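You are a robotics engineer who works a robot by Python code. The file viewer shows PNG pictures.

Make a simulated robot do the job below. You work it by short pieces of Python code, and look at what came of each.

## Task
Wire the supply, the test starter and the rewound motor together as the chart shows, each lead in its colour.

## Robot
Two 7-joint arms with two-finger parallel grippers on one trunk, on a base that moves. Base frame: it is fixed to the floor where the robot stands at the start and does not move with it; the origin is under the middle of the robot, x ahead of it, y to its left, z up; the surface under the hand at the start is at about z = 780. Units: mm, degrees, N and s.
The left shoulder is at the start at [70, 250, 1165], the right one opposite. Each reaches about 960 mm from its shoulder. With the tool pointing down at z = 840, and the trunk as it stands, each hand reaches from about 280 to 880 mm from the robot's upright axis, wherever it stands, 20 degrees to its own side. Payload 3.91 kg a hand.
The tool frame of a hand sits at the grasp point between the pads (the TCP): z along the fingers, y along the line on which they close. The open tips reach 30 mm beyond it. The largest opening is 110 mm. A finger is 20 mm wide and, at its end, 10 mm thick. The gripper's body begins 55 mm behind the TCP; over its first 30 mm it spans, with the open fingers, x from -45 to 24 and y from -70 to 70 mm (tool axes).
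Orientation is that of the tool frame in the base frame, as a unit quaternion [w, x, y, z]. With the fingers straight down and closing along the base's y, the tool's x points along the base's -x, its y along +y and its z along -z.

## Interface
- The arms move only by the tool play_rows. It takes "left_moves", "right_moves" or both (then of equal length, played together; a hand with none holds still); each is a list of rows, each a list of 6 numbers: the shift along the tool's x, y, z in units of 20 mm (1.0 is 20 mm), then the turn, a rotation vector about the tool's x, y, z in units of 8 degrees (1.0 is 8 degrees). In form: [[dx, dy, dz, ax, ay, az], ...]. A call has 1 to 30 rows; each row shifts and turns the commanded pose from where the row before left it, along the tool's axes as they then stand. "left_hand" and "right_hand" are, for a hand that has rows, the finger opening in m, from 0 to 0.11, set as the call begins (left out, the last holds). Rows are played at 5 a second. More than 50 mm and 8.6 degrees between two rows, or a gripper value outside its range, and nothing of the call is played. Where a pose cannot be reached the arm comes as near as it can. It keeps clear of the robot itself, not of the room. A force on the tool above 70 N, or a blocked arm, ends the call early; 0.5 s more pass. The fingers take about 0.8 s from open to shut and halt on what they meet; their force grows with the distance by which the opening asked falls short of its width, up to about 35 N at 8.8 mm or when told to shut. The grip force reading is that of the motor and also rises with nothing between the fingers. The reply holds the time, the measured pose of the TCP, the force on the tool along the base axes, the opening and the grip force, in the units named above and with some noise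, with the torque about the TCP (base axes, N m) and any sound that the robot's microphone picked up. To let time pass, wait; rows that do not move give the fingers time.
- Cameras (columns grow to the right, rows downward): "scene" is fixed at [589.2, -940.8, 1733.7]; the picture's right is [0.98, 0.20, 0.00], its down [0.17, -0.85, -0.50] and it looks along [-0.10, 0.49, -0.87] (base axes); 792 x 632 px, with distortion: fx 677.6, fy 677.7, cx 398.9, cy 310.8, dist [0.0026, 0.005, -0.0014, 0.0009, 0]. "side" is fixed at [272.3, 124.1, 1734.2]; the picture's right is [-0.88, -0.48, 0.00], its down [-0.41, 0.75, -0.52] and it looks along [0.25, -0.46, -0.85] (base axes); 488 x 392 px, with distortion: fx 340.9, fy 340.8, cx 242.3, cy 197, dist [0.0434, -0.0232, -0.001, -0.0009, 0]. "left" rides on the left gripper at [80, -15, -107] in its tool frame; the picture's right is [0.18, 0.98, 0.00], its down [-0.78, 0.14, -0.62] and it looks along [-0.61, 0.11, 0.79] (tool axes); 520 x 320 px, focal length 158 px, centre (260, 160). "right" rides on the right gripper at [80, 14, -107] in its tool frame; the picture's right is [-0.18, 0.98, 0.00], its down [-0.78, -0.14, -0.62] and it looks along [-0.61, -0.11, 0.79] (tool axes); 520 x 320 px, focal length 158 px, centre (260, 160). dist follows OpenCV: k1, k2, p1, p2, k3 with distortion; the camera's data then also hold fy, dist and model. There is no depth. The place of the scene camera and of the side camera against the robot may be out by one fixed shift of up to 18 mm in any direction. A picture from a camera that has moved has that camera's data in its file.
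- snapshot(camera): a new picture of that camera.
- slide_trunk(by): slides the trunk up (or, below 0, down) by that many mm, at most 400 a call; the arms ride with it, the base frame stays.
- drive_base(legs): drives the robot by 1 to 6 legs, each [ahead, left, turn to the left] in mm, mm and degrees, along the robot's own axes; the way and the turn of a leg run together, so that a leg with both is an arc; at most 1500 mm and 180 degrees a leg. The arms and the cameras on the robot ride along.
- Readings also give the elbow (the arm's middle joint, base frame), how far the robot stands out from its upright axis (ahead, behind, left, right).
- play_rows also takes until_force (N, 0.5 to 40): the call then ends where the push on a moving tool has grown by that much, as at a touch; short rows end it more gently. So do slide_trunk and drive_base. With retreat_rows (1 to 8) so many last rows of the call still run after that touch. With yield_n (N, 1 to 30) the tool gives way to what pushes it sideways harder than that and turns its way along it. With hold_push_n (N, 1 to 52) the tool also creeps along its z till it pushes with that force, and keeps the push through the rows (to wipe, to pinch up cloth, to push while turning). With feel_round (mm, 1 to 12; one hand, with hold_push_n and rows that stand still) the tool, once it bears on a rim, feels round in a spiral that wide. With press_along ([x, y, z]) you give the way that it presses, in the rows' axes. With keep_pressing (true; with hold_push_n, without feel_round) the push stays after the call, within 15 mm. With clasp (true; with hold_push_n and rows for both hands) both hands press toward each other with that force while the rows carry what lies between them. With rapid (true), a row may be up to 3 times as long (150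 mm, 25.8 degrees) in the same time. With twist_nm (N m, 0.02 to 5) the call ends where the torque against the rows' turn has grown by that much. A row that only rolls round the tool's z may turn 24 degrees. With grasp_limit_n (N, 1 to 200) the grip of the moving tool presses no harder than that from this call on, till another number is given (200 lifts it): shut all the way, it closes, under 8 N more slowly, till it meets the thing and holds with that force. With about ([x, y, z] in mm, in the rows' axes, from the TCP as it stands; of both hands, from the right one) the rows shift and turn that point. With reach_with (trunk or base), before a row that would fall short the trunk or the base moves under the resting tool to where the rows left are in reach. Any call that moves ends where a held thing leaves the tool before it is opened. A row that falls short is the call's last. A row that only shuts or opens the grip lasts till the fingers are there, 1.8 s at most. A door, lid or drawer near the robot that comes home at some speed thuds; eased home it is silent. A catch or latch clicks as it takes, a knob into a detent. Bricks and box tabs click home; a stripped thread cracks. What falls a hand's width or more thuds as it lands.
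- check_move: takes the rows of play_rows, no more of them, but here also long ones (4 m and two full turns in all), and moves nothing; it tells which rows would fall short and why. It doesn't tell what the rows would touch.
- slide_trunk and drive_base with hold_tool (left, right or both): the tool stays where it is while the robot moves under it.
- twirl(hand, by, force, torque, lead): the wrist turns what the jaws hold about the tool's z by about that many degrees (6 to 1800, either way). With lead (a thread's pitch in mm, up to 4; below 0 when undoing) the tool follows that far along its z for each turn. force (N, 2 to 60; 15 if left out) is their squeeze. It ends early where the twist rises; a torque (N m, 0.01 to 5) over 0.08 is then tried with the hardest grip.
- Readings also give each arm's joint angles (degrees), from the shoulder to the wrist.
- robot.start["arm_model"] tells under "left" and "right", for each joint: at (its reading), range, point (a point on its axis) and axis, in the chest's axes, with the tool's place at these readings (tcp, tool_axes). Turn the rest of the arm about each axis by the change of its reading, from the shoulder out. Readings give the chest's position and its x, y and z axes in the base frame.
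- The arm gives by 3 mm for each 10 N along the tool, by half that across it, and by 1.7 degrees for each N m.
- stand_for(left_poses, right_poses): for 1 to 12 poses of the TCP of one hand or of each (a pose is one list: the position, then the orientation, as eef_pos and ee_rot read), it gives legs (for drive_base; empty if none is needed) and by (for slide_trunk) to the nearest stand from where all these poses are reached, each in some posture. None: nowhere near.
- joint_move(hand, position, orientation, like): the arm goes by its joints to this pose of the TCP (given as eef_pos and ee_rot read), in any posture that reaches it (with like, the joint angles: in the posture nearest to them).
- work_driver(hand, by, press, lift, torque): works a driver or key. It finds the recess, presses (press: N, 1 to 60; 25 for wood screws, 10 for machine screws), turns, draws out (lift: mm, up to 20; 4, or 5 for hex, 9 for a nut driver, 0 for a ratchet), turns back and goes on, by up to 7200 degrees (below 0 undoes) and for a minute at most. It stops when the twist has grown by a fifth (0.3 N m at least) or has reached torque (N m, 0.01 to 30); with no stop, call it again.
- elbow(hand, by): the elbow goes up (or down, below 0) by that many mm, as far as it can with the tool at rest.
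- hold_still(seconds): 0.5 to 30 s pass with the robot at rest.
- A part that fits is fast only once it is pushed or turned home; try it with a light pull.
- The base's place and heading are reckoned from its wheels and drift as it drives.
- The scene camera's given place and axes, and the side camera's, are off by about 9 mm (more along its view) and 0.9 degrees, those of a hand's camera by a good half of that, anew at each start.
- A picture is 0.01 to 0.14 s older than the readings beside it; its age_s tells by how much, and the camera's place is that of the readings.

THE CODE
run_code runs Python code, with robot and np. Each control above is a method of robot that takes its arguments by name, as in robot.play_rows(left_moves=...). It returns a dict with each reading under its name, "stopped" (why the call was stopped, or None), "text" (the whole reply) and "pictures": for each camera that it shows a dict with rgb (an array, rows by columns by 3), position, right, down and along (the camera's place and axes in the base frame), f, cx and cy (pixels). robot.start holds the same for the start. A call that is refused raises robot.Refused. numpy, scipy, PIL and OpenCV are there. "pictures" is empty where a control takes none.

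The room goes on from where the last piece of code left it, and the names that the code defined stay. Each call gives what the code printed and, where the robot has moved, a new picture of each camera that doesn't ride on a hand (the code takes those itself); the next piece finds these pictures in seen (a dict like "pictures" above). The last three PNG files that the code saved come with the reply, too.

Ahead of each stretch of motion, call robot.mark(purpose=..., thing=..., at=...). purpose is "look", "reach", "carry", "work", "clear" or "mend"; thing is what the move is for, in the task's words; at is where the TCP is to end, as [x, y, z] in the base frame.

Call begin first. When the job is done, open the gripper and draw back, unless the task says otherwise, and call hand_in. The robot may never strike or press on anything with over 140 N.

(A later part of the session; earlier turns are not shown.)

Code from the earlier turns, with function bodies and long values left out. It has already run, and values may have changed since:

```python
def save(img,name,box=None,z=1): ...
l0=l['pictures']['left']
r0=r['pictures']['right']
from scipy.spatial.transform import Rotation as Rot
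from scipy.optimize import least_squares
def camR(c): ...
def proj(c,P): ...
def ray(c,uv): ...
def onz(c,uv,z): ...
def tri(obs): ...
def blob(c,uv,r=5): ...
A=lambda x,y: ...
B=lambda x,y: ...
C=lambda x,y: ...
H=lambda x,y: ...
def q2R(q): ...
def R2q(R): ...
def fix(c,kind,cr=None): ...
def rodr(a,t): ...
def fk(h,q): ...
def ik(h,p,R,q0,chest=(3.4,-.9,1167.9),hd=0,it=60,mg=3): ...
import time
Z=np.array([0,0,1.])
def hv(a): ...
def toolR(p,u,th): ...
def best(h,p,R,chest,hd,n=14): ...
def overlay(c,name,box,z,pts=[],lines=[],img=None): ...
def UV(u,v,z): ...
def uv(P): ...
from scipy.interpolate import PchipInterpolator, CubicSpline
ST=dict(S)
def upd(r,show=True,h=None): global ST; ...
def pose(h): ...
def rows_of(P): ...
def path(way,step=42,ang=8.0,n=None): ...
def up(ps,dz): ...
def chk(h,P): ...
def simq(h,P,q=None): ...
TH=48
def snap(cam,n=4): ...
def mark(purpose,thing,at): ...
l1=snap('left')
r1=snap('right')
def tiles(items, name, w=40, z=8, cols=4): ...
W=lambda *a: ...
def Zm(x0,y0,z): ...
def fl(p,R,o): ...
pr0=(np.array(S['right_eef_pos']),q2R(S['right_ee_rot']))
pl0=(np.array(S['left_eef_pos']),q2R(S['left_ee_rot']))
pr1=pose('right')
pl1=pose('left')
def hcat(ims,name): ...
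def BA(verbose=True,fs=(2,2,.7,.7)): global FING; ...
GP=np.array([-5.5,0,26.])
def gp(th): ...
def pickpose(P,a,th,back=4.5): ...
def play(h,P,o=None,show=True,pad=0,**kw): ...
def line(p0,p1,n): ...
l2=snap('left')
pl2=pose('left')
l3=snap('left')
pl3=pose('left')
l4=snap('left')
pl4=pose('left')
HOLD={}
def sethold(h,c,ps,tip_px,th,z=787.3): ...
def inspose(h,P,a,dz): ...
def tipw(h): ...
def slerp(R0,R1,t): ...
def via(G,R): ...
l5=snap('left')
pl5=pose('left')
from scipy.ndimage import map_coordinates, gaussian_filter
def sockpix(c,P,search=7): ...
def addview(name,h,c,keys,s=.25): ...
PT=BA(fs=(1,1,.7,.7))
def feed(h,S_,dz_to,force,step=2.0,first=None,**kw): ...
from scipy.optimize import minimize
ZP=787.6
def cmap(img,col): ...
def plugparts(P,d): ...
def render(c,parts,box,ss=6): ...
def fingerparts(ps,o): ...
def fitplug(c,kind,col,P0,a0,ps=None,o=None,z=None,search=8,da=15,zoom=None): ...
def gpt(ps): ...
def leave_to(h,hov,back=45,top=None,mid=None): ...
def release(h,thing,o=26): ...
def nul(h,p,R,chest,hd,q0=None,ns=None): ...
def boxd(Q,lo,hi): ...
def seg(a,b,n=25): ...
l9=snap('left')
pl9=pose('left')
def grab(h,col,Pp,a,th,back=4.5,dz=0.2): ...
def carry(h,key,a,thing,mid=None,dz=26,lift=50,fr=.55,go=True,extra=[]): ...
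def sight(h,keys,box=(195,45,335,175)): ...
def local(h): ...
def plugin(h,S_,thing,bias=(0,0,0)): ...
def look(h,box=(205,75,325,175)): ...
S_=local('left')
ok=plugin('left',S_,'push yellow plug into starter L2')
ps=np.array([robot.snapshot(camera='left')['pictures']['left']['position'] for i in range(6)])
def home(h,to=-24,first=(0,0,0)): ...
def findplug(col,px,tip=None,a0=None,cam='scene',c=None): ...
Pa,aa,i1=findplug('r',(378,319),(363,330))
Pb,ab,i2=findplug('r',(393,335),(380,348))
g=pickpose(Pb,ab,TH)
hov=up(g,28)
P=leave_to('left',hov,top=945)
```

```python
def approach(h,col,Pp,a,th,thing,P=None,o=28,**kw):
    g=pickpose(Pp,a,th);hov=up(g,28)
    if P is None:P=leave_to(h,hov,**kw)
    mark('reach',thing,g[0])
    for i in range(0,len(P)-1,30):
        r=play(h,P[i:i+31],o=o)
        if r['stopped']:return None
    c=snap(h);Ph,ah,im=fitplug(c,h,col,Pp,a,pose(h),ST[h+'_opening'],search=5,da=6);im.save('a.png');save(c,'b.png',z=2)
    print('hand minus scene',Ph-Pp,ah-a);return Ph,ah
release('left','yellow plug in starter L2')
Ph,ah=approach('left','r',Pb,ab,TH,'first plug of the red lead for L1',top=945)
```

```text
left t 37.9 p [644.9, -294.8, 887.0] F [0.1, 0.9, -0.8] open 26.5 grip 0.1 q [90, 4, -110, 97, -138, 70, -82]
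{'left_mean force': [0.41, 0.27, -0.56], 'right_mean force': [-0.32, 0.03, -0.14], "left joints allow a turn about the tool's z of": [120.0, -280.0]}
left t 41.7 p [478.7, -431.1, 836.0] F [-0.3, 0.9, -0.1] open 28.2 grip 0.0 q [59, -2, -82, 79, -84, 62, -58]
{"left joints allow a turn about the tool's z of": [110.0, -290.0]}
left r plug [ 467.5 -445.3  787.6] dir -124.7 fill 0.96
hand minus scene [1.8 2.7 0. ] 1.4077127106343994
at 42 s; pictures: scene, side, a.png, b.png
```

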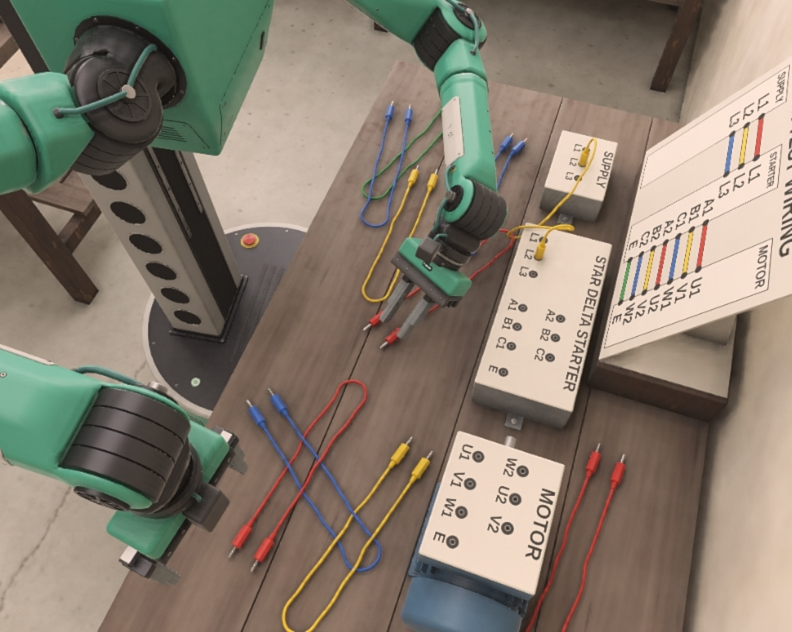

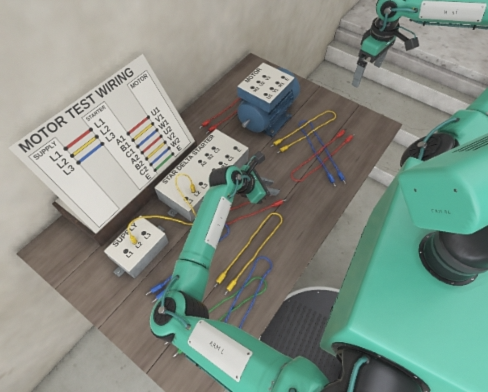

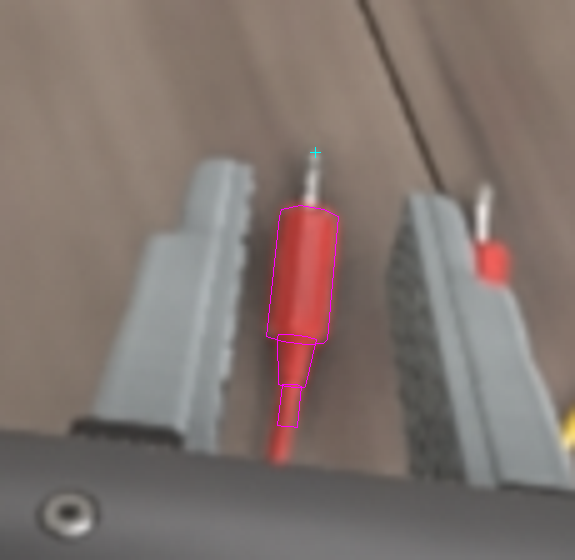

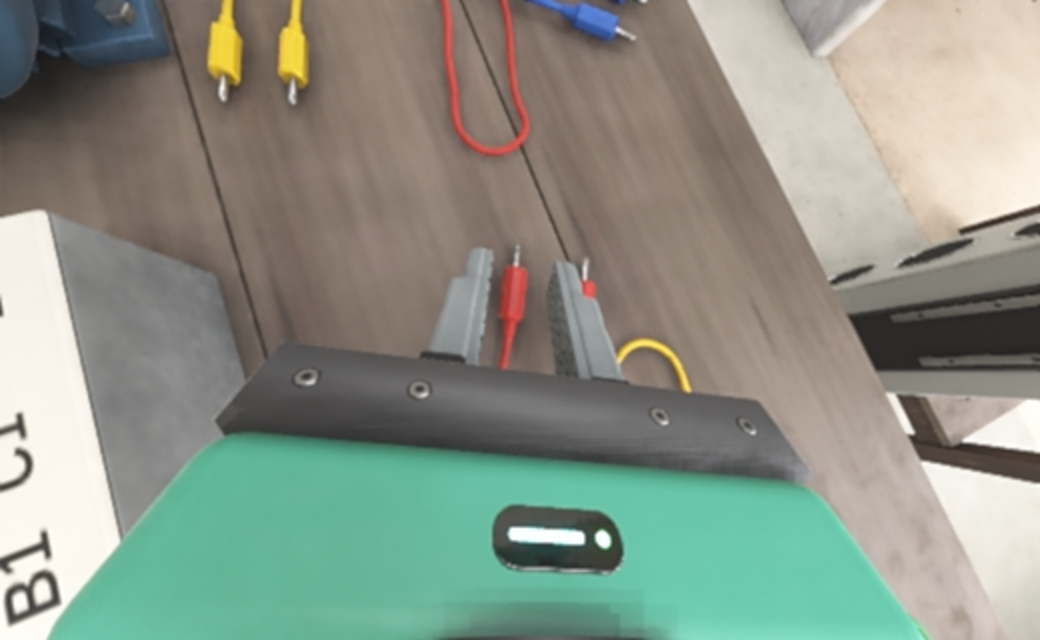

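```python
def carry(h,key,a,thing,mid=None,dz=22,lift=50,fr=.55,go=True,extra=[],app=None,appd=40,apph=18):
    p0=pose(h);G0=gpt(p0);hv1=inspose(h,PT[key],a,dz);G1=gpt(hv1);d=(G0-G1)*[1,1,0];d/=np.linalg.norm(d)
    M=np.array(mid,float) if mid is not None else np.r_[(G0*.55+G1*.45)[:2],max(G1[2]+5,G0[2]+110)]
    da=hv(a if app is None else app)
    way=[p0,via(G0-d*8+Z*lift,slerp(p0[1],hv1[1],.04)),via(M,slerp(p0[1],hv1[1],fr))]+extra+[via(G1+da*appd+Z*apph,slerp(p0[1],hv1[1],.96)),hv1]
    P=path(way);Q=P+[inspose(h,PT[key],a,-16)];Q=Q if len(Q)<=31 else Q[::2]+Q[-1:]
    r=robot.check_move(**{h+'_moves':rows_of(Q)});print(len(P)-1,'rows',r['text'][:400])
    if not go or 'every row' not in r['text']: return P
    mark('carry',thing,inspose(h,PT[key],a,-15.5)[0]);HOLD[h].update(key=key,a=a)
    for i in range(0,len(P)-1,30):
        r=play(h,P[i:i+31])
        if r['stopped']:break
    return P
im=grab('left','r',Ph,ah,TH,dz=-.3);im.save('c.png')
if 10.5<ST['left_opening']<13:
    P=carry('left','L1',162,'red lead to starter L1',mid=[535,-335,895],dz=18,appd=50,apph=10,fr=.6)
    sight('left',['L1','L3','A1','B1'])
```

```text
left t 42.7 p [477.2, -430.4, 808.8] F [-0.3, 0.0, 0.5] open 28.2 grip 0.1 q [57, -1, -83, 78, -85, 60, -58]
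{"left joints allow a turn about the tool's z of": [110.0, -230.0]}
aim [ 479.  -428.8  809.1]
left t 43.4 p [477.7, -430.2, 808.6] F [-0.4, -0.2, -0.4] open 11.4 grip 34.0 q [57, -1, -83, 78, -85, 60, -58]
{'left_mean force': [-0.04, 0.05, 0.17], 'right_mean force': [0.22, -0.21, -0.19], "left joints allow a turn about the tool's z of": [110.0, -230.0]}
left r plug [ 462.4 -443.2  787.6] dir -120.9 fill 0.90
tip in tool [17.9  3.2 50.8] dir off 3.838150966131863
17 rows every row is in reach
left t 47.4 p [651.0, -265.8, 919.9] F [1.1, 0.2, 0.4] open 11.3 grip 35.1 q [92, 10, -108, 102, -137, 66, -89]
{"left joints allow a turn about the tool's z of": [120.0, -300.0]}
L1 shift [1.3 0.5] contrast 109 r 6.8 sd 0.08
L3 shift [0.9 0.5] contrast 111 r 6.7 sd 0.09
A1 shift [0.8 0.6] contrast 100 r 6.6 sd 0.15
B1 shift [0.7 0.7] contrast 84 r 6.6 sd 0.11
tip-socket [ 0.2 -0.7 20.1] tip px [267.5 111.5]
at 48 s; pictures: scene, side, c.png, a.png, b.png
```

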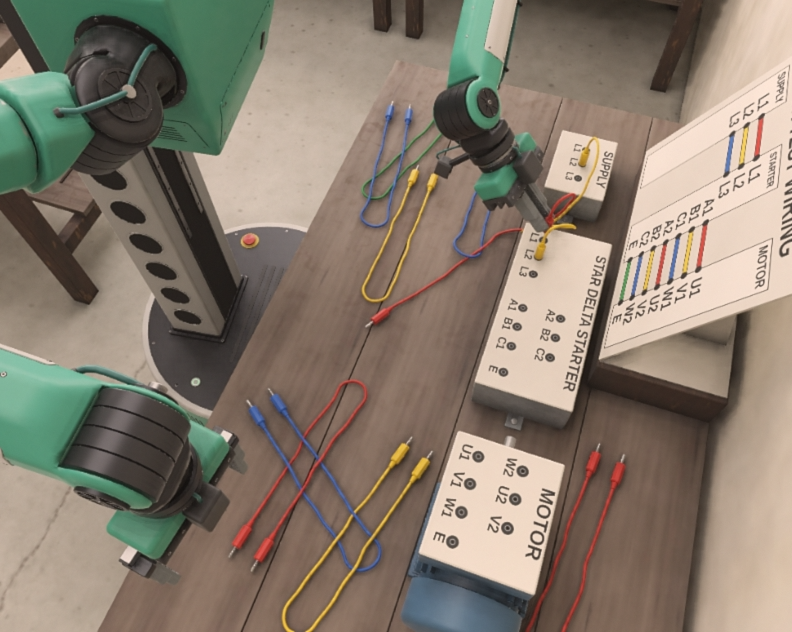

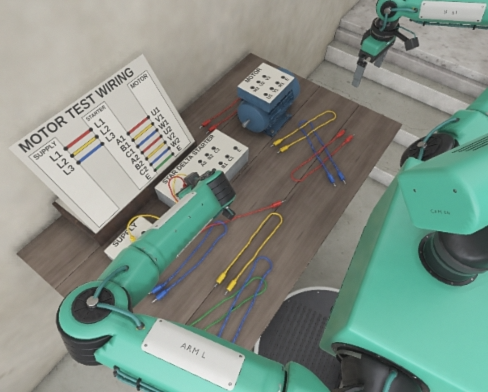

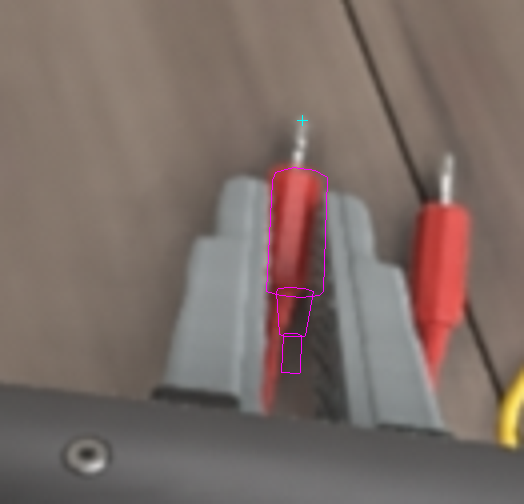

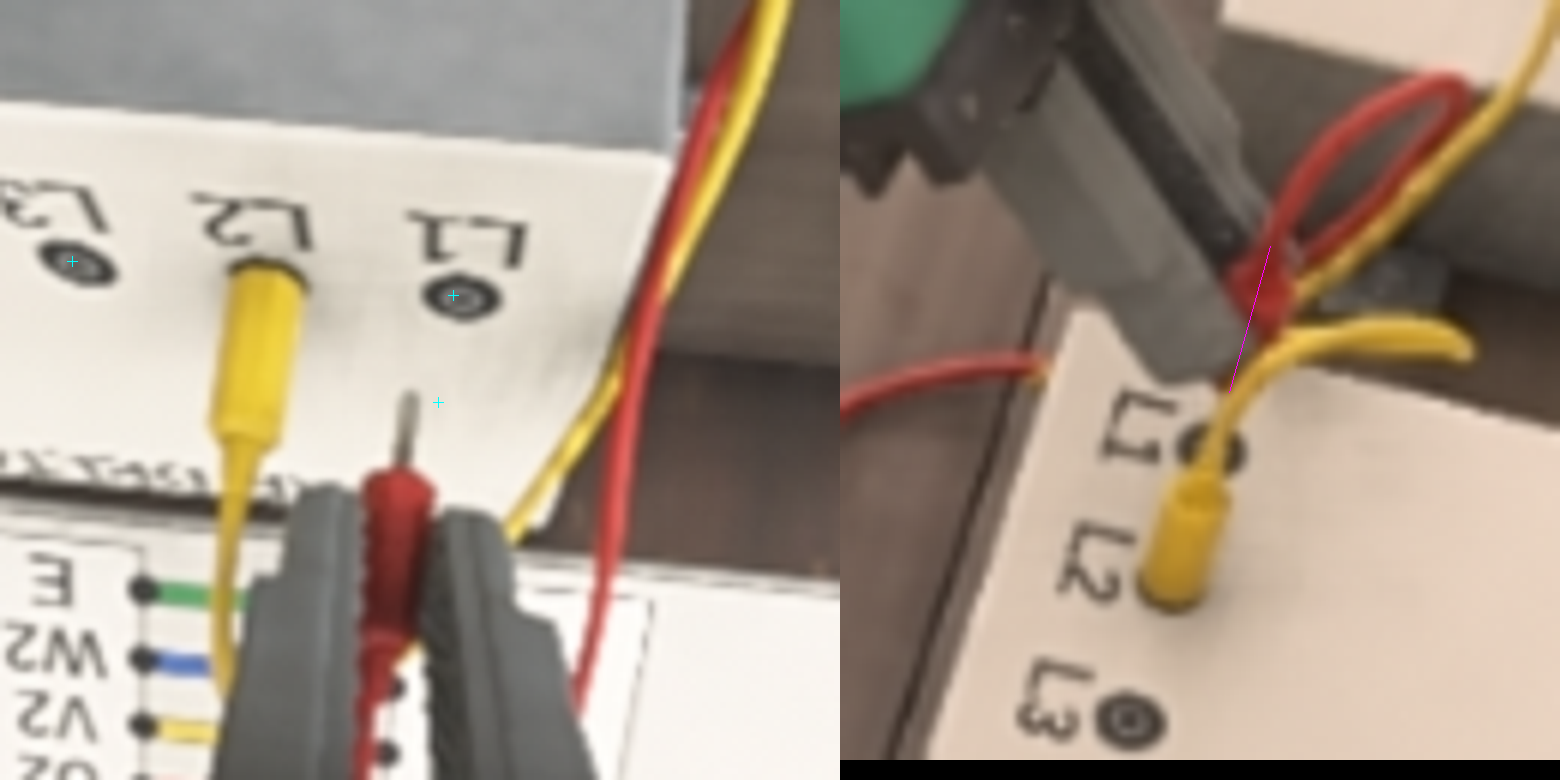

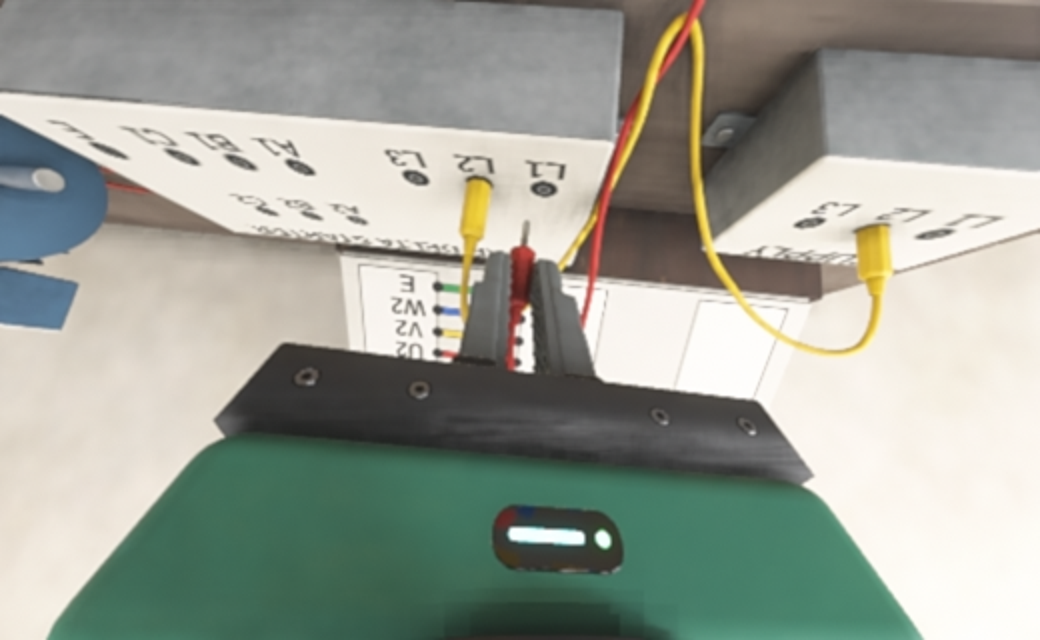

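```python
def pinpix(h,c=None):
    """pin against the light panel: fit a capsule to the dark pixels beyond the plug's shoulder"""
    H_=HOLD[h];c=c or H_['hov'];cf=fix(H_['c'],h);p,R=H_['ps'];th=np.radians(H_['th'])
    ax=R@np.array([np.cos(th),0,np.sin(th)]);T0=p+R@(H_['tip']*[1,0,1]);Y=R[:,1]
    u=proj(cf,T0)[0];box=(int(u[0])-9,int(u[1])-7,int(u[0])+9,int(u[1])+9)
    g=c['rgb'].mean(2)[box[1]:box[3],box[0]:box[2]];bg=np.percentile(g,80);m=np.clip((bg-g)/(bg-np.percentile(g,4)),0,1)
    t=np.linspace(0,6.28,10,endpoint=False);cir=np.cos(t)[:,None]*Y+np.sin(t)[:,None]*np.cross(ax,Y)
    def cost(x):
        T=T0+ax*x[0]+Y*x[1];Q=np.r_[T+.6*cir,T-ax*1.2+1.6*cir,T-ax*18+1.6*cir]
        return ((gaussian_filter(render(cf,[Q],box,8),.6)-m)**2).sum()
    x=min([(a,b) for a in np.arange(-3,3.1,1) for b in np.arange(-3,3.1,1)],key=cost)
    x=minimize(cost,x,method='Nelder-Mead',options=dict(initial_simplex=np.r_[[x],np.array(x)+np.eye(2)*.7],xatol=.03,fatol=.003)).x
    T=T0+ax*x[0]+Y*x[1];print('pin px',proj(cf,T)[0],'tip in tool',R.T@(T-p),'cost %.1f'%cost(x));return R.T@(T-p)
def settip(h,px):
    H_=HOLD[h];p,R=H_['ps'];H_['tip']=R.T@(onz(fix(H_['c'],h),px,H_.get('zp',ZP))-p);print('tip',H_['tip'])
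t=pinpix('left');settip('left',(263.0,109.7))
S_=local('left');ok=plugin('left',S_,'push red plug into starter L1',bias=(-.5,0,0));print(ok);look('left')
```

```text
pin px [263.1 109.4] tip in tool [18.6  2.9 51.6] cost 2.7
tip [18.4  2.9 51.4]
socket offset [0.1 1.3 0.5] res 0.37
above [-1.8  1.2  2.6] None
tip-socket [ 0.7 -0.   1. ]
F [0.5, 0.2, 0.0] stopped in row 4 (left hand): 
NOT IN
False
at 50 s; pictures: scene, side, a.png
```

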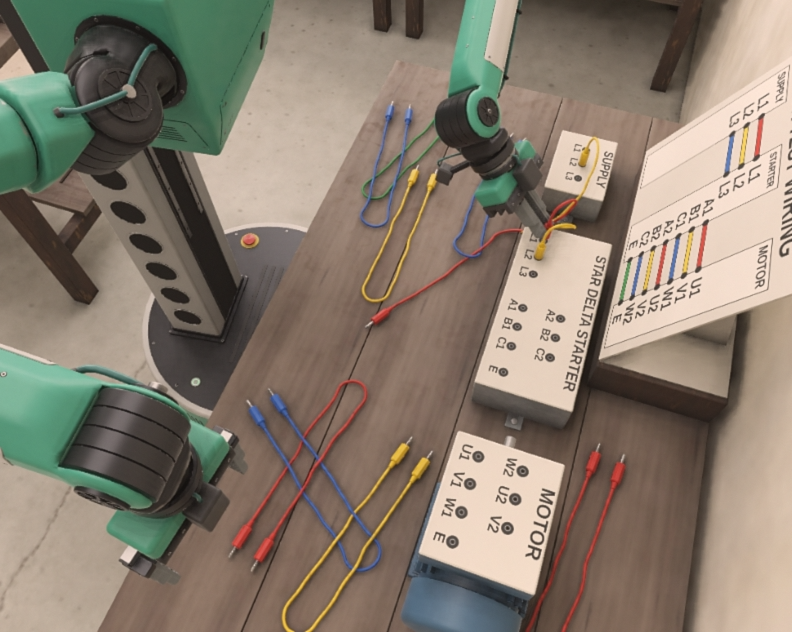

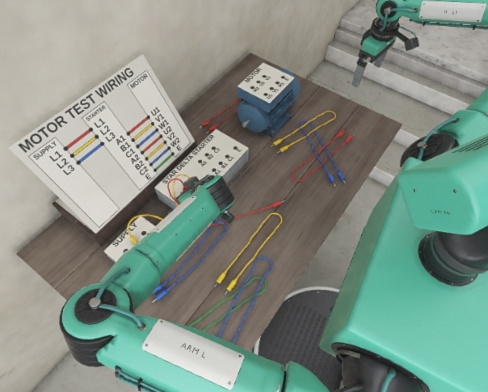

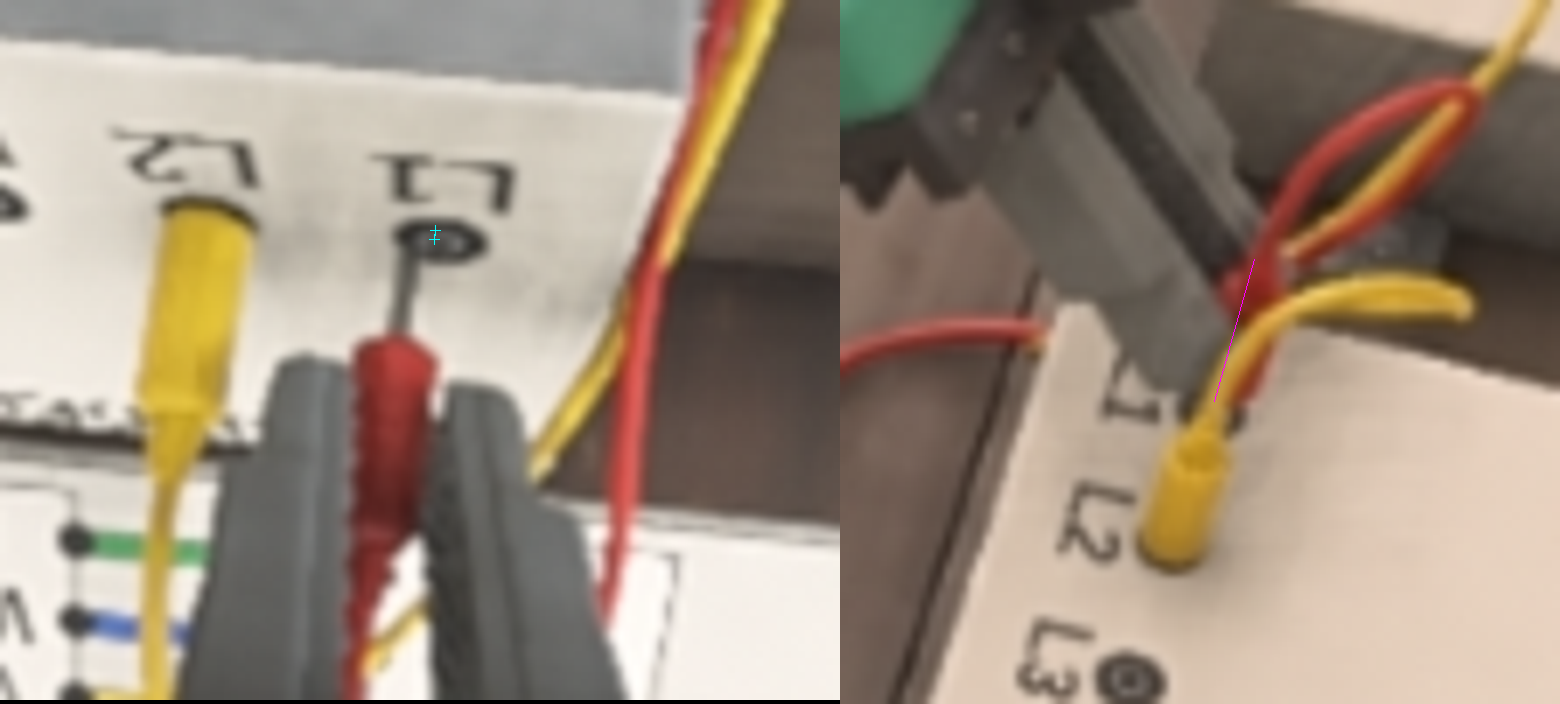

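```python
def mount(c,ps): return ps[1].T@(c['position']-ps[0]),camR(c)@ps[1]
prs=[(l0,pl0),(l1,pl1),(l2,pl2),(l3,pl3),(l4,pl4),(l5,pl5),(l9,pl9),(HOLD['left']['c'],HOLD['left']['ps']),(HOLD['left']['hov'],HOLD['left']['hps']),(snap('left'),pose('left'))]
M0=mount(l1,pl1)[1]
for c_,ps in prs:
    t,M=mount(c_,ps);print(t,np.round(np.degrees(Rot.from_matrix(M@M0.T).as_rotvec()),2).tolist(),c_['age_s'])
for c_,ps in((r0,pr0),(r1,pr1)): print(mount(c_,ps)[0])
s=robot.snapshot(camera='left');print(s['text'],s['taken'])
```

```text
[  82.9  -14.8 -107.4] [0.24, -0.04, -0.04] 0.018
[  82.   -13.5 -105.7] [0.0, 0.0, 0.0] 0.046
[  79.8  -14.3 -105.4] [0.16, -0.03, -0.02] 0.038
[  79.7  -14.4 -106. ] [0.16, -0.16, -0.09] 0.048
[  79.7  -14.2 -106.1] [0.11, -0.1, -0.17] 0.03
[  80.3  -15.1 -106.7] [0.07, 0.08, -0.14] 0.018
[  81.6  -14.4 -107.8] [-0.04, 0.04, 0.09] 0.039
[  81.1  -11.6 -108.2] [-0.03, -0.08, -0.18] 0.041
[  82.2  -16.  -108.9] [0.15, -0.0, -0.02] 0.044
[  79.6  -14.8 -107.5] [0.13, -0.05, -0.02] 0.021
[  80.3   15.1 -107.8]
[  80.1   16.2 -108.3]
taken
at 50 s; pictures: none, as the robot has not moved
```

```python
MM={'left':(np.array([80.,-14.6,-106.8]),Rot.from_matrix([mount(c_,ps)[1] for c_,ps in prs]).mean().as_matrix()),
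    'right':(np.array([80.,14.4,-106.8]),Rot.from_matrix([mount(c_,ps)[1] for c_,ps in((r0,pr0),(r1,pr1))]).mean().as_matrix())}
print(np.round(MM['left'][1],3).tolist(),np.round(MM['right'][1],3).tolist())
def settle(h,n=3):
    last=None
    for i in range(8):
        c=robot.snapshot(camera=h)['pictures'][h]
        if last is not None and np.abs(c['position']-last).max()<1e-6:break
        last=c['position'];time.sleep(.5)
    c=snap(h,n);R=MM[h][1].T@camR(c);R=R.T;p=c['position']-R@MM[h][0]
    d=p-np.array(ST[h+'_eef_pos'])
    ST[h+'_eef_pos']=p;ST[h+'_ee_rot']=R2q(R);c['drift']=d;return c
def camat(h,ps):
    p,R=ps;M=MM[h][1]@R.T;return dict(position=p+R@MM[h][0],right=M[0],down=M[1],along=M[2],f=157.5,cx=260.,cy=160.)
H_=HOLD['left'];H_['c']=dict(camat('left',H_['ps']),rgb=H_['c']['rgb']);settip('left',(263.0,109.5))
c=settle('left');print('drift',c['drift']);cf=fix(c,'left')
u,q,rad,sd_=sockpix(cf,PT['L3'],4);print(u-proj(cf,PT['L3'])[0],q,sd_)
print(tipw('left')-H_['S'],proj(cf,H_['S']),proj(cf,tipw('left')))
```

```text
[[0.178, 0.984, -0.0], [-0.776, 0.141, -0.615], [-0.605, 0.11, 0.788]] [[-0.178, 0.984, -0.0], [-0.775, -0.141, -0.616], [-0.606, -0.109, 0.788]]
tip [17.8 -0.5 50.8]
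drift [-0.2 -0.1  0.8]
[2.1 1.9] 103.3797047498482 0.13585589239126766
[-0.5 -3.4  2.6] [[266.7 107.4]] [[263.  109.5]]
at 50 s; pictures: none, as the robot has not moved
```

```python
p,R=pose('left');T=tipw('left');S_=T+R[:,1]*4.3-Z*1.2;HOLD['left']['S']=S_
mark('mend','red plug to starter L1',p+R[:,1]*4.3-Z*16.5)
P=[(p,R),(p+Z*1.5+R[:,1]*2,R),(p+Z*1+R[:,1]*4.3,R)]+[(p+R[:,1]*4.3-Z*z,R) for z in(1,3.2,5.4,7.6,9.8)]
r=play('left',P,until_force=4);d=tipw('left')-S_;print(d)
if d[2]<-4:
    mark('work','push red plug into starter L1',pose('left')[0]-Z*8);print(home('left'))
look('left')
```

```text
left t 51.2 p [653.1, -259.7, 901.4] F [0.4, 0.1, -0.4] open 11.3 grip 34.5 q [91, 11, -109, 102, -139, 65, -89]
STOPPED: stopped in row 5 (left hand): the force on the tool changed by as much as was asked; the commanded pose now lies on the row's line, as far along as the tool got
{"left joints allow a turn about the tool's z of": [120.0, -300.0], 'stopped in row 5 (left hand)': "the force on the tool changed by as much as was asked; the commanded pose now lies on the row's line, as far along as the tool got"}
[ 0.9 -0.1 -0.3]
at 51 s; pictures: scene, side, a.png
```

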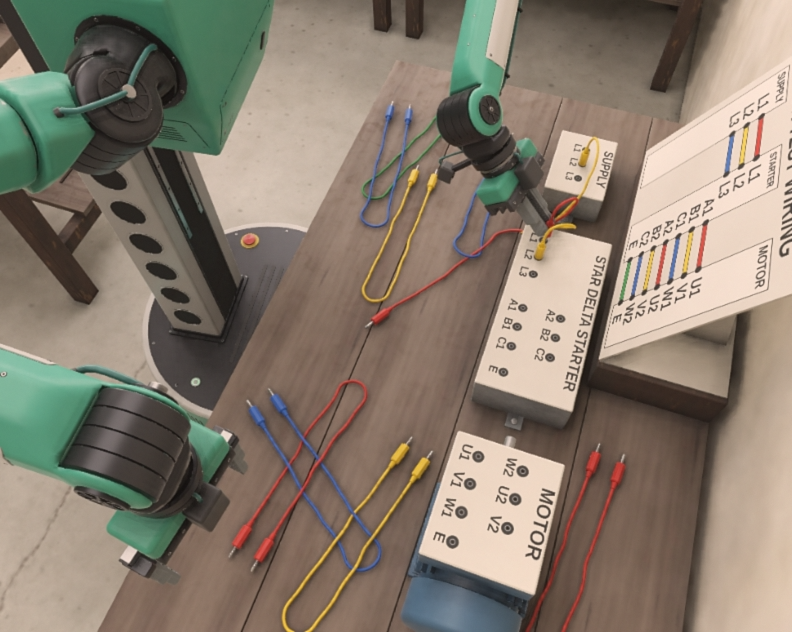

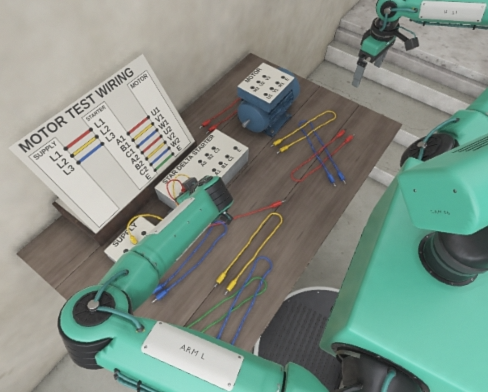

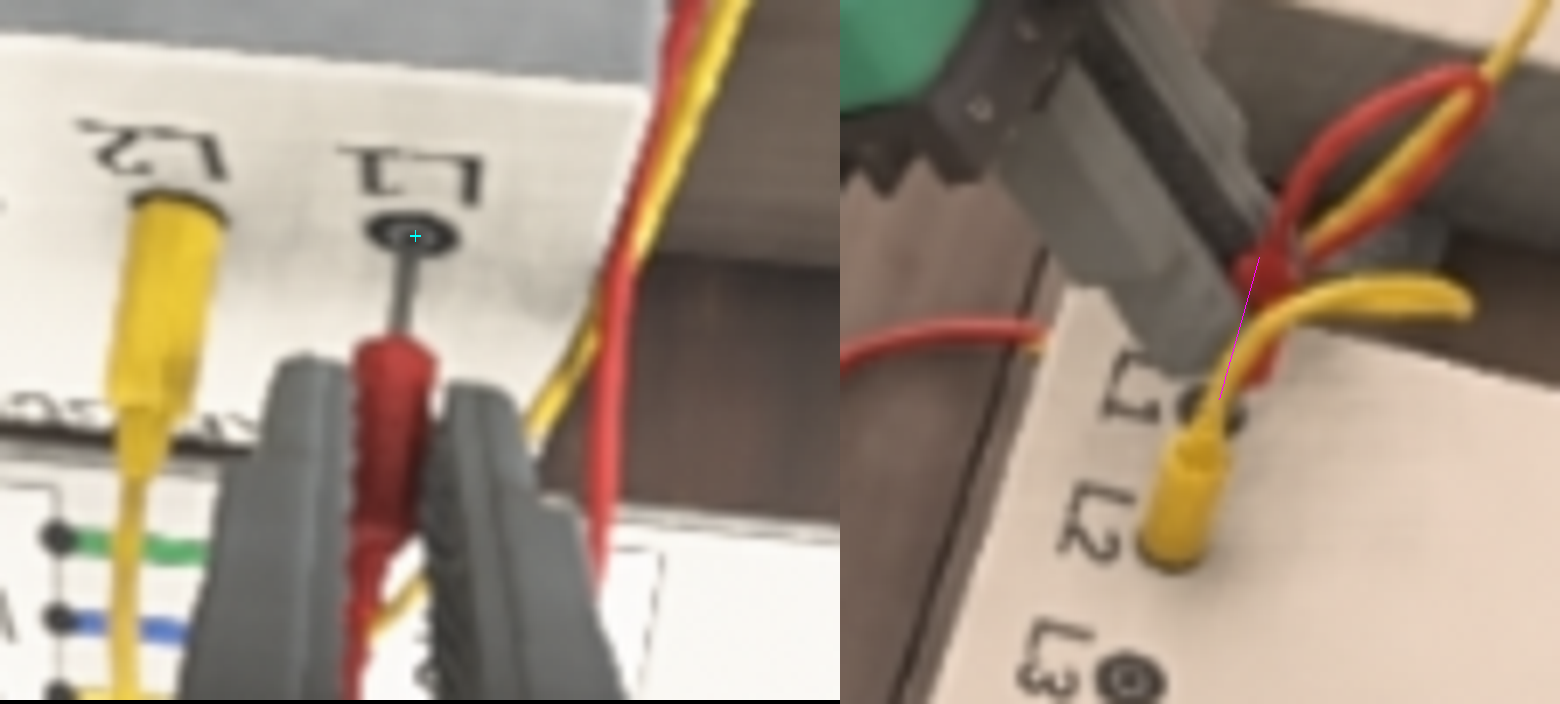

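```python
def nudge(h,d,thing):
    settle(h);p,R=pose(h);d=np.array(d,float);S_=tipw(h)+d;HOLD[h]['S']=S_
    mark('mend',thing,p+d-Z*15.5)
    P=[(p,R),(p+Z*1.2+d*.5,R),(p+Z*.6+d,R)]+[(p+d-Z*z,R) for z in(1.4,3.6,5.8,8,9.5)]
    r=play(h,P,until_force=4,show=False);e=tipw(h)-S_;print(e,r[h+'_ft_force'],r['stopped'] and r['stopped'][:30])
    if e[2]<-3.5:
        mark('work',thing,pose(h)[0]-Z*8);return home(h)
    return False
print(nudge('left',hv(162)*2.6+pose('left')[1][:,1]*.4,'push red plug into starter L1'));look('left')
```

```text
[ 0.2 -0.4 -5.9] [-2.0, 0.2, -0.7] stopped in row 7 (left hand): 
tip-socket [  0.6  -0.6 -17.6]
F [-3.6, 0.9, 15.5] heard snap None
pull [-2.72, -0.54, -2.92] tip-socket [  1.3   0.4 -16.9] heard None
True
at 55 s; pictures: scene, side, a.png
```

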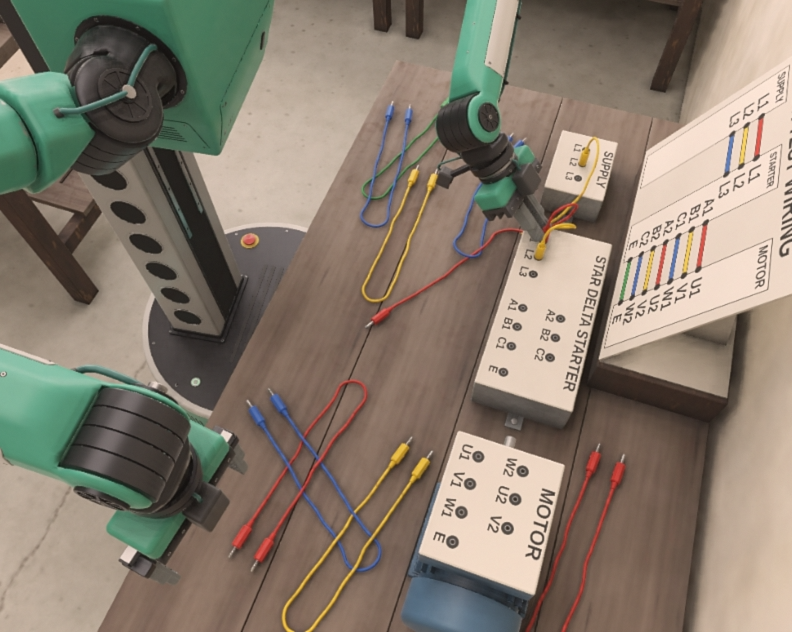

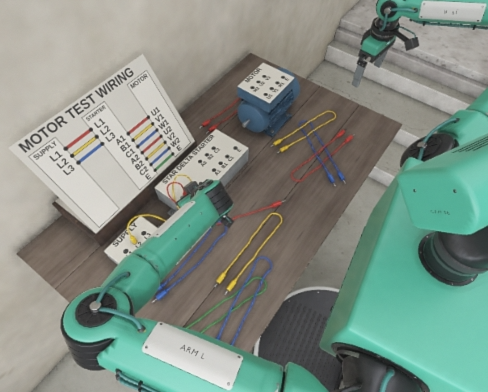

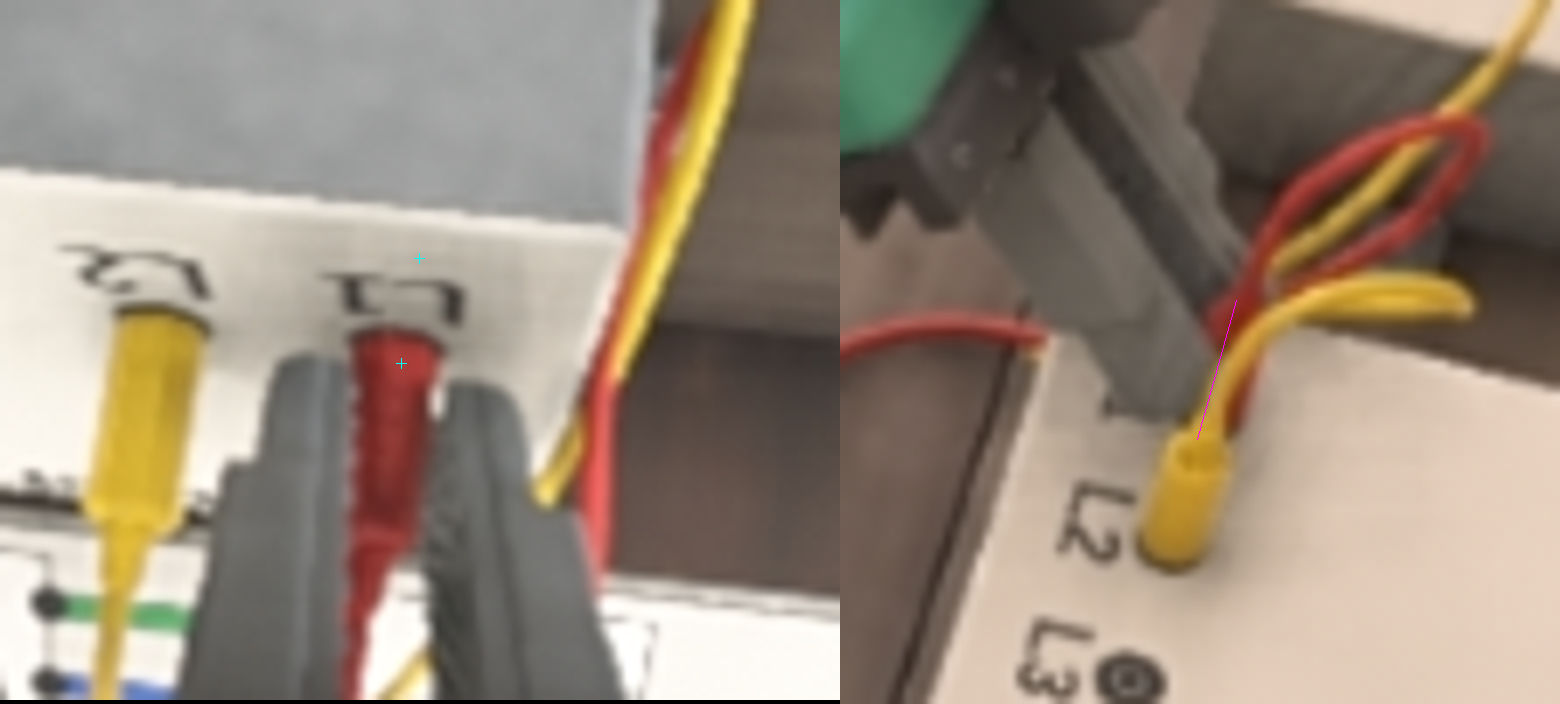

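```python
def approach(h,col,Pp,a,th,thing,P=None,o=28,**kw):
    g=pickpose(Pp,a,th);hov=up(g,28)
    if P is None:P=leave_to(h,hov,**kw)
    Q=P+[g];Q=Q if len(Q)<=31 else Q[::2]+Q[-1:]
    r=robot.check_move(**{h+'_moves':rows_of(Q)});print(len(P)-1,'rows',r['text'][:400])
    if 'every row' not in r['text']: return None,None
    mark('reach',thing,g[0])
    for i in range(0,len(P)-1,30):
        r=play(h,P[i:i+31],o=o)
        if r['stopped']:return None,None
    c=settle(h);Ph,ah,im=fitplug(c,h,col,Pp,a,pose(h),ST[h+'_opening'],search=5,da=6);im.save('a.png');save(c,'b.png',z=2)
    print('hand minus scene',Ph-Pp,ah-a,'drift',c['drift'],'aim err',pose(h)[0]-hov[0]);return Ph,ah
def release(h,thing,o=24):
    mark('clear',thing,pose(h)[0]);r=upd(robot.play_rows(**{h+'_moves':[[0]*6],h+'_hand':o/1000}),False);print('open',r[h+'_opening'],r[h+'_ft_force'],r.get('heard'));settle(h,1)
def grab(h,col,Pp,a,th,back=4.5,dz=0.0):
    g=up(pickpose(np.r_[Pp[:2],ZP],a,th,back),dz);p0=pose(h)
    dz_=p0[0][2]-g[0][2]
    way=[p0,g] if dz_<16 else [p0,up(g,12),g]
    r=play(h,path(way,step=16 if dz_<40 else 24),show=False)
    if r['stopped']: print(r['stopped']);return None
    print('F',r[h+'_ft_force'])
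    r=upd(robot.play_rows(**{h+'_moves':[[0]*6],h+'_hand':0.0}),False)
    c=settle(h);ps=pose(h);print('open',r[h+'_opening'],'F',r[h+'_mean force'],'aim err',ps[0]-g[0],'drift',c['drift'])
    P,aa,im=fitplug(c,h,col,np.array(Pp[:2]),a,ps,ST[h+'_opening']+1,search=3,da=3)
    t=ps[1].T@(P+hv(aa)*30.3-ps[0]);print('tip in tool',t,'dir off',aa-a);t[1]=-.3 if h=='left' else YT
    HOLD[h]=dict(tip=t,th=th,col=col,c=c,ps=ps);im.save('c.png');return 10.3<r[h+'_opening']<13.2
YT=0
def sight(h,keys,box=(195,45,335,175)):
    c=settle(h);cf=fix(c,h);sc=snap('scene');sf=fix(sc,'scene');K=HOLD[h]['key'];HOLD[h]['hov']=c;HOLD[h]['hps']=pose(h);M={}
    for k in keys:
        u,q,rad,sd_=sockpix(cf,PT[k],5);print(k,'shift',u-proj(cf,PT[k])[0],'contrast %.0f r %.1f sd %.2f'%(q,rad,sd_))
        if q>30 and sd_<.3 and abs(rad-6.7)<.4:M[k]=u
    HOLD[h]['M']=M;HOLD[h]['tip0']=HOLD[h]['tip'];HOLD[h]['tip']=pinpix(h);T=tipw(h)
    u=proj(sf,PT[K])[0].astype(int)
    i1=overlay(cf,None,box,6,pts=[PT[k] for k in keys]+[T]);i2=overlay(sf,None,(u[0]-45,u[1]-55,u[0]+45,u[1]+40),8,lines=[[T,T+Z*45]])
    hcat([i1,i2],'a.png');save(c,'b.png',z=2);print('tip-socket',T-PT[K],'drift',c['drift'])
BIAS={'left':1.7,'right':0.}
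def plugin(h,thing,S_=None):
    H_=HOLD[h];a=H_['a'];S_=(local(h) if S_ is None else S_)+hv(a)*BIAS[h];H_['S']=S_
    mark('work',thing,inspose(h,S_,a,-15.5)[0])
    r=play(h,path([pose(h),inspose(h,S_,a,5)],step=14),show=False)
    if r['stopped']:print(r['stopped']);return False
    c=settle(h);cf=fix(c,h);H_['low']=c;e=[]
    for k in H_['M']:
        if k==H_['key'] or np.linalg.norm(PT[k]-PT[H_['key']])>110: continue
        Q=PT[k]+S_-hv(a)*BIAS[h]-PT[H_['key']];u,q,rad,sd_=sockpix(cf,Q,3)
        if q>30 and sd_<.35: e.append((onz(cf,u,Q[2])-Q)@pose(h)[1][:,1]*0+(u-proj(cf,Q)[0])[0]*.9)
    print('above',tipw(h)-S_,'side shift',np.array(e))
    if e: S_=H_['S']=S_+pose(h)[1][:,1]*np.clip(np.median(e),-2,2)
    r=feed(h,S_,-8.5,4.5,step=2.6,show=False);d=(tipw(h)-S_)[2];F=np.array(r[h+'_ft_force']);print('F',F,r['stopped'] and r['stopped'][:30])
    if d>-3.5: print('NOT IN');return False
    return home(h,first=np.clip(F*[.3,.3,0],-1.2,1.2))
def look(h,box=(205,75,325,175)):
    c=settle(h);sc=snap('scene');sf=fix(sc,'scene');T=tipw(h);u=proj(sf,PT[HOLD[h]['key']])[0].astype(int)
    hcat([overlay(fix(c,h),None,box,7,pts=[T]),overlay(sf,None,(u[0]-45,u[1]-50,u[0]+45,u[1]+38),8,lines=[[T,T+Z*45]])],'a.png')
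Pa,aa,i1=findplug('r',(381,317),(366,327))
release('left','red plug in starter L1',22)
Ph,ah=approach('left','r',Pa,aa,TH,'second plug of the red lead for L1',top=945,back=55)
```

```text
scene r plug [ 436.8 -416.9  787.6] dir -128.4 fill 0.91
open 22.4 [0.2, -0.5, 0.5] None
17 rows every row is in reach
left t 60.5 p [451.8, -399.9, 835.0] F [-0.1, 0.2, 0.2] open 28.3 grip 0.1 q [60, 3, -86, 87, -82, 60, -57]
{"left joints allow a turn about the tool's z of": [110.0, -300.0]}
left r plug [ 438.3 -413.6  787.6] dir -127.5 fill 0.96
hand minus scene [1.5 3.3 0. ] 0.8909914095470413 drift [-0.1  1.6  0.6] aim err [ 2.4  2.9 -1.8]
at 60 s; pictures: scene, side, a.png, b.png
```

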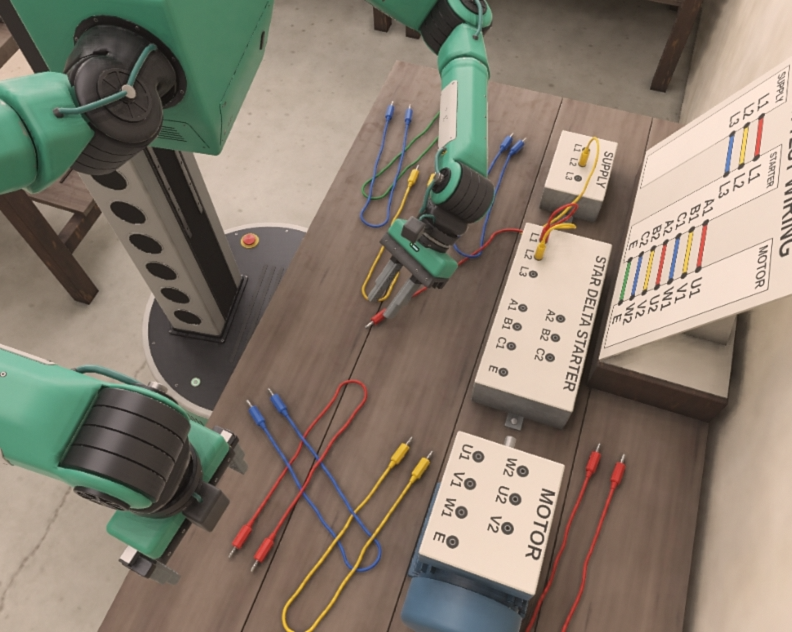

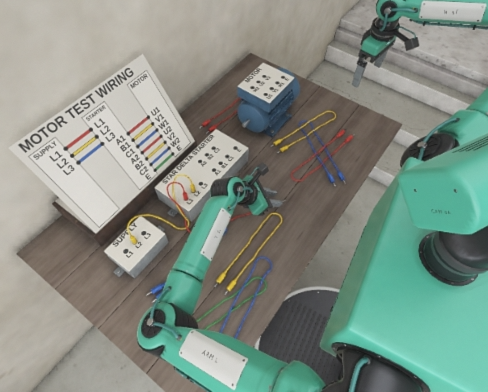

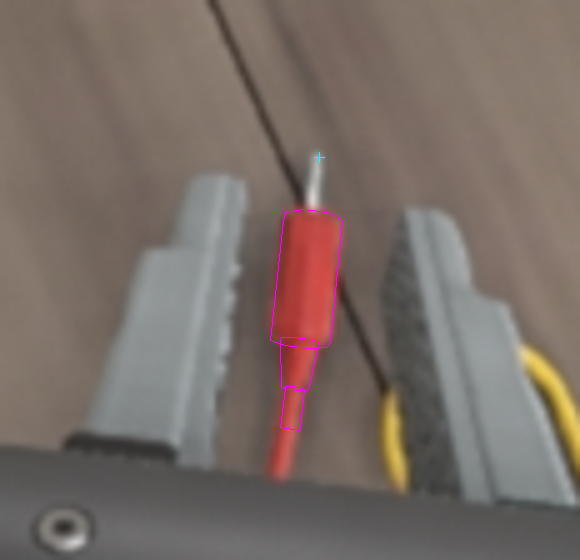

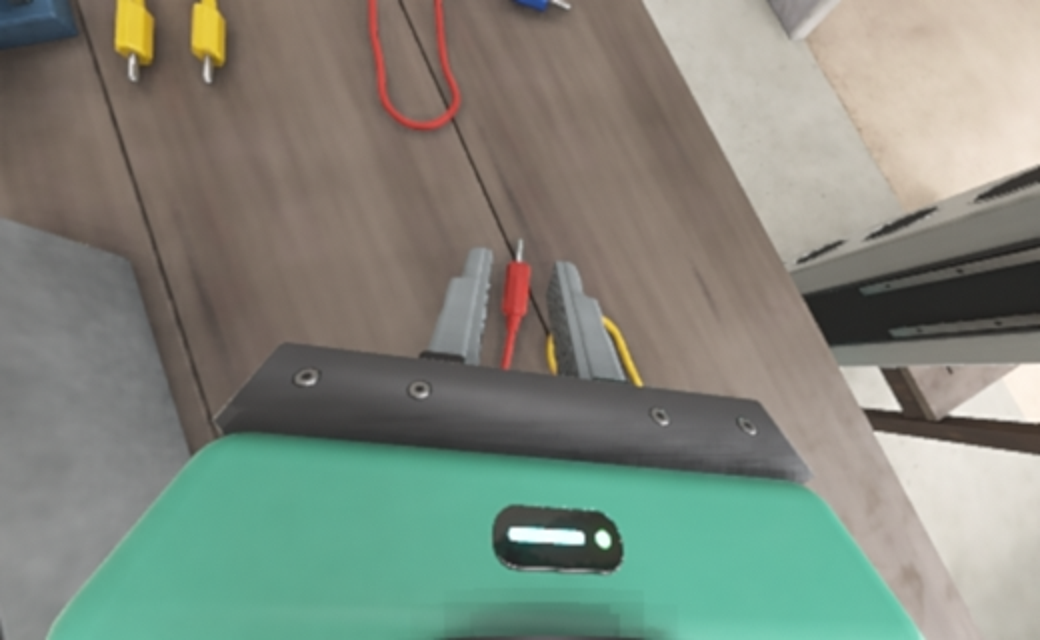

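```python
def path(way,step=42,ang=8.0,n=None):
    G=np.array([p+R@GP for p,R in way]);Rs=[R for p,R in way]
    d=[max(np.linalg.norm(G[i+1]-G[i])/step,np.degrees(Rot.from_matrix(Rs[i].T@Rs[i+1]).magnitude())/ang,.05) for i in range(len(G)-1)]
    t=np.r_[0,np.cumsum(d)];fp=PchipInterpolator(t,G)
    Q=[Rot.from_matrix(R).as_quat() for R in Rs]
    for i in range(1,len(Q)):
        if Q[i]@Q[i-1]<0:Q[i]=-Q[i]
    fq=PchipInterpolator(t,np.array(Q))
    tt=np.linspace(0,t[-1],400);RR=Rot.from_quat(fq(tt));PP=fp(tt)-RR.apply(GP)
    ds=np.maximum(np.linalg.norm(np.diff(PP,axis=0),axis=1)/step,np.degrees((RR[:-1].inv()*RR[1:]).magnitude())/ang)+1e-9
    s=np.r_[0,np.cumsum(ds)];n=n or 2
    def wt(n):
        i=np.arange(n);return np.minimum(np.interp(i,[0,1,2],[.33,.7,1]),np.interp(n-1-i,[0,1,2,3,4],[.1,.32,.6,.85,1]))
    while s[-1]/wt(n).sum()>1.03: n+=1
    w=wt(n);ti=np.interp(np.r_[0,np.cumsum(w)]/w.sum()*s[-1],s,tt);out=[]
    for x in ti:
        R=Rot.from_quat(fq(x)).as_matrix();out.append((fp(x)-R@GP,R))
    return out
def grab(h,col,Pp,a,th,back=4.5,dz=0.0,o=None):
    g=up(pickpose(np.r_[Pp[:2],ZP],a,th,back),dz);p0=pose(h)
    dz_=p0[0][2]-g[0][2]
    way=[p0,g] if dz_<16 else [p0,up(g,12),g]
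    r=play(h,path(way,step=16 if dz_<40 else 24),o=o,show=False)
    if r['stopped']: print(r['stopped']);return None
    print('F',r[h+'_ft_force'])
    r=upd(robot.play_rows(**{h+'_moves':[[0]*6],h+'_hand':0.0}),False)
    c=settle(h);ps=pose(h);print('open',r[h+'_opening'],'F',r[h+'_mean force'],'aim err',ps[0]-g[0],'drift',c['drift'])
    P,aa,im=fitplug(c,h,col,np.array(Pp[:2]),a,ps,ST[h+'_opening']+1,search=3,da=3)
    t=ps[1].T@(P+hv(aa)*30.3-ps[0]);print('tip in tool',t,'dir off',aa-a);t[1]=-.3 if h=='left' else YT
    HOLD[h]=dict(tip=t,th=th,col=col,c=c,ps=ps);im.save('c.png');return 10.3<r[h+'_opening']<13.2
if grab('left','r',Ph,ah,TH,o=22,dz=.4):
    P=carry('left','sL1',160,'red lead to supply L1',mid=[540,-190,900],dz=20,appd=55,apph=14,fr=.62)
    sight('left',['sL1','sL3'])
```

```text
F [0.8, 0.2, 0.1]
open 12.0 F [0.28, 0.29, 0.3] aim err [-0.1 -1.5  1.3] drift [-0.4  0.5  1.2]
left r plug [ 437.9 -416.1  787.6] dir -127.0 fill 0.96
tip in tool [16.8 -0.7 53.9] dir off 0.5839514647921931
19 rows every row is in reach
left t 66.8 p [705.5, -45.6, 912.3] F [0.3, 0.3, -0.2] open 12.0 grip 34.9 q [87, 42, -104, 109, -137, 52, -113]
{"left joints allow a turn about the tool's z of": [100.0, -340.0]}
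sL1 shift [ 1.1 -0.3] contrast 116 r 6.7 sd 0.07
sL3 shift [ 0.5 -0.1] contrast 113 r 6.6 sd 0.08
pin px [266.8 113.3] tip in tool [14.5  4.2 51.3] cost 48.0
tip-socket [-1.4  2.2 24.4] drift [-2.2 -0.7  0.9]
at 67 s; pictures: scene, side, c.png, a.png, b.png
```

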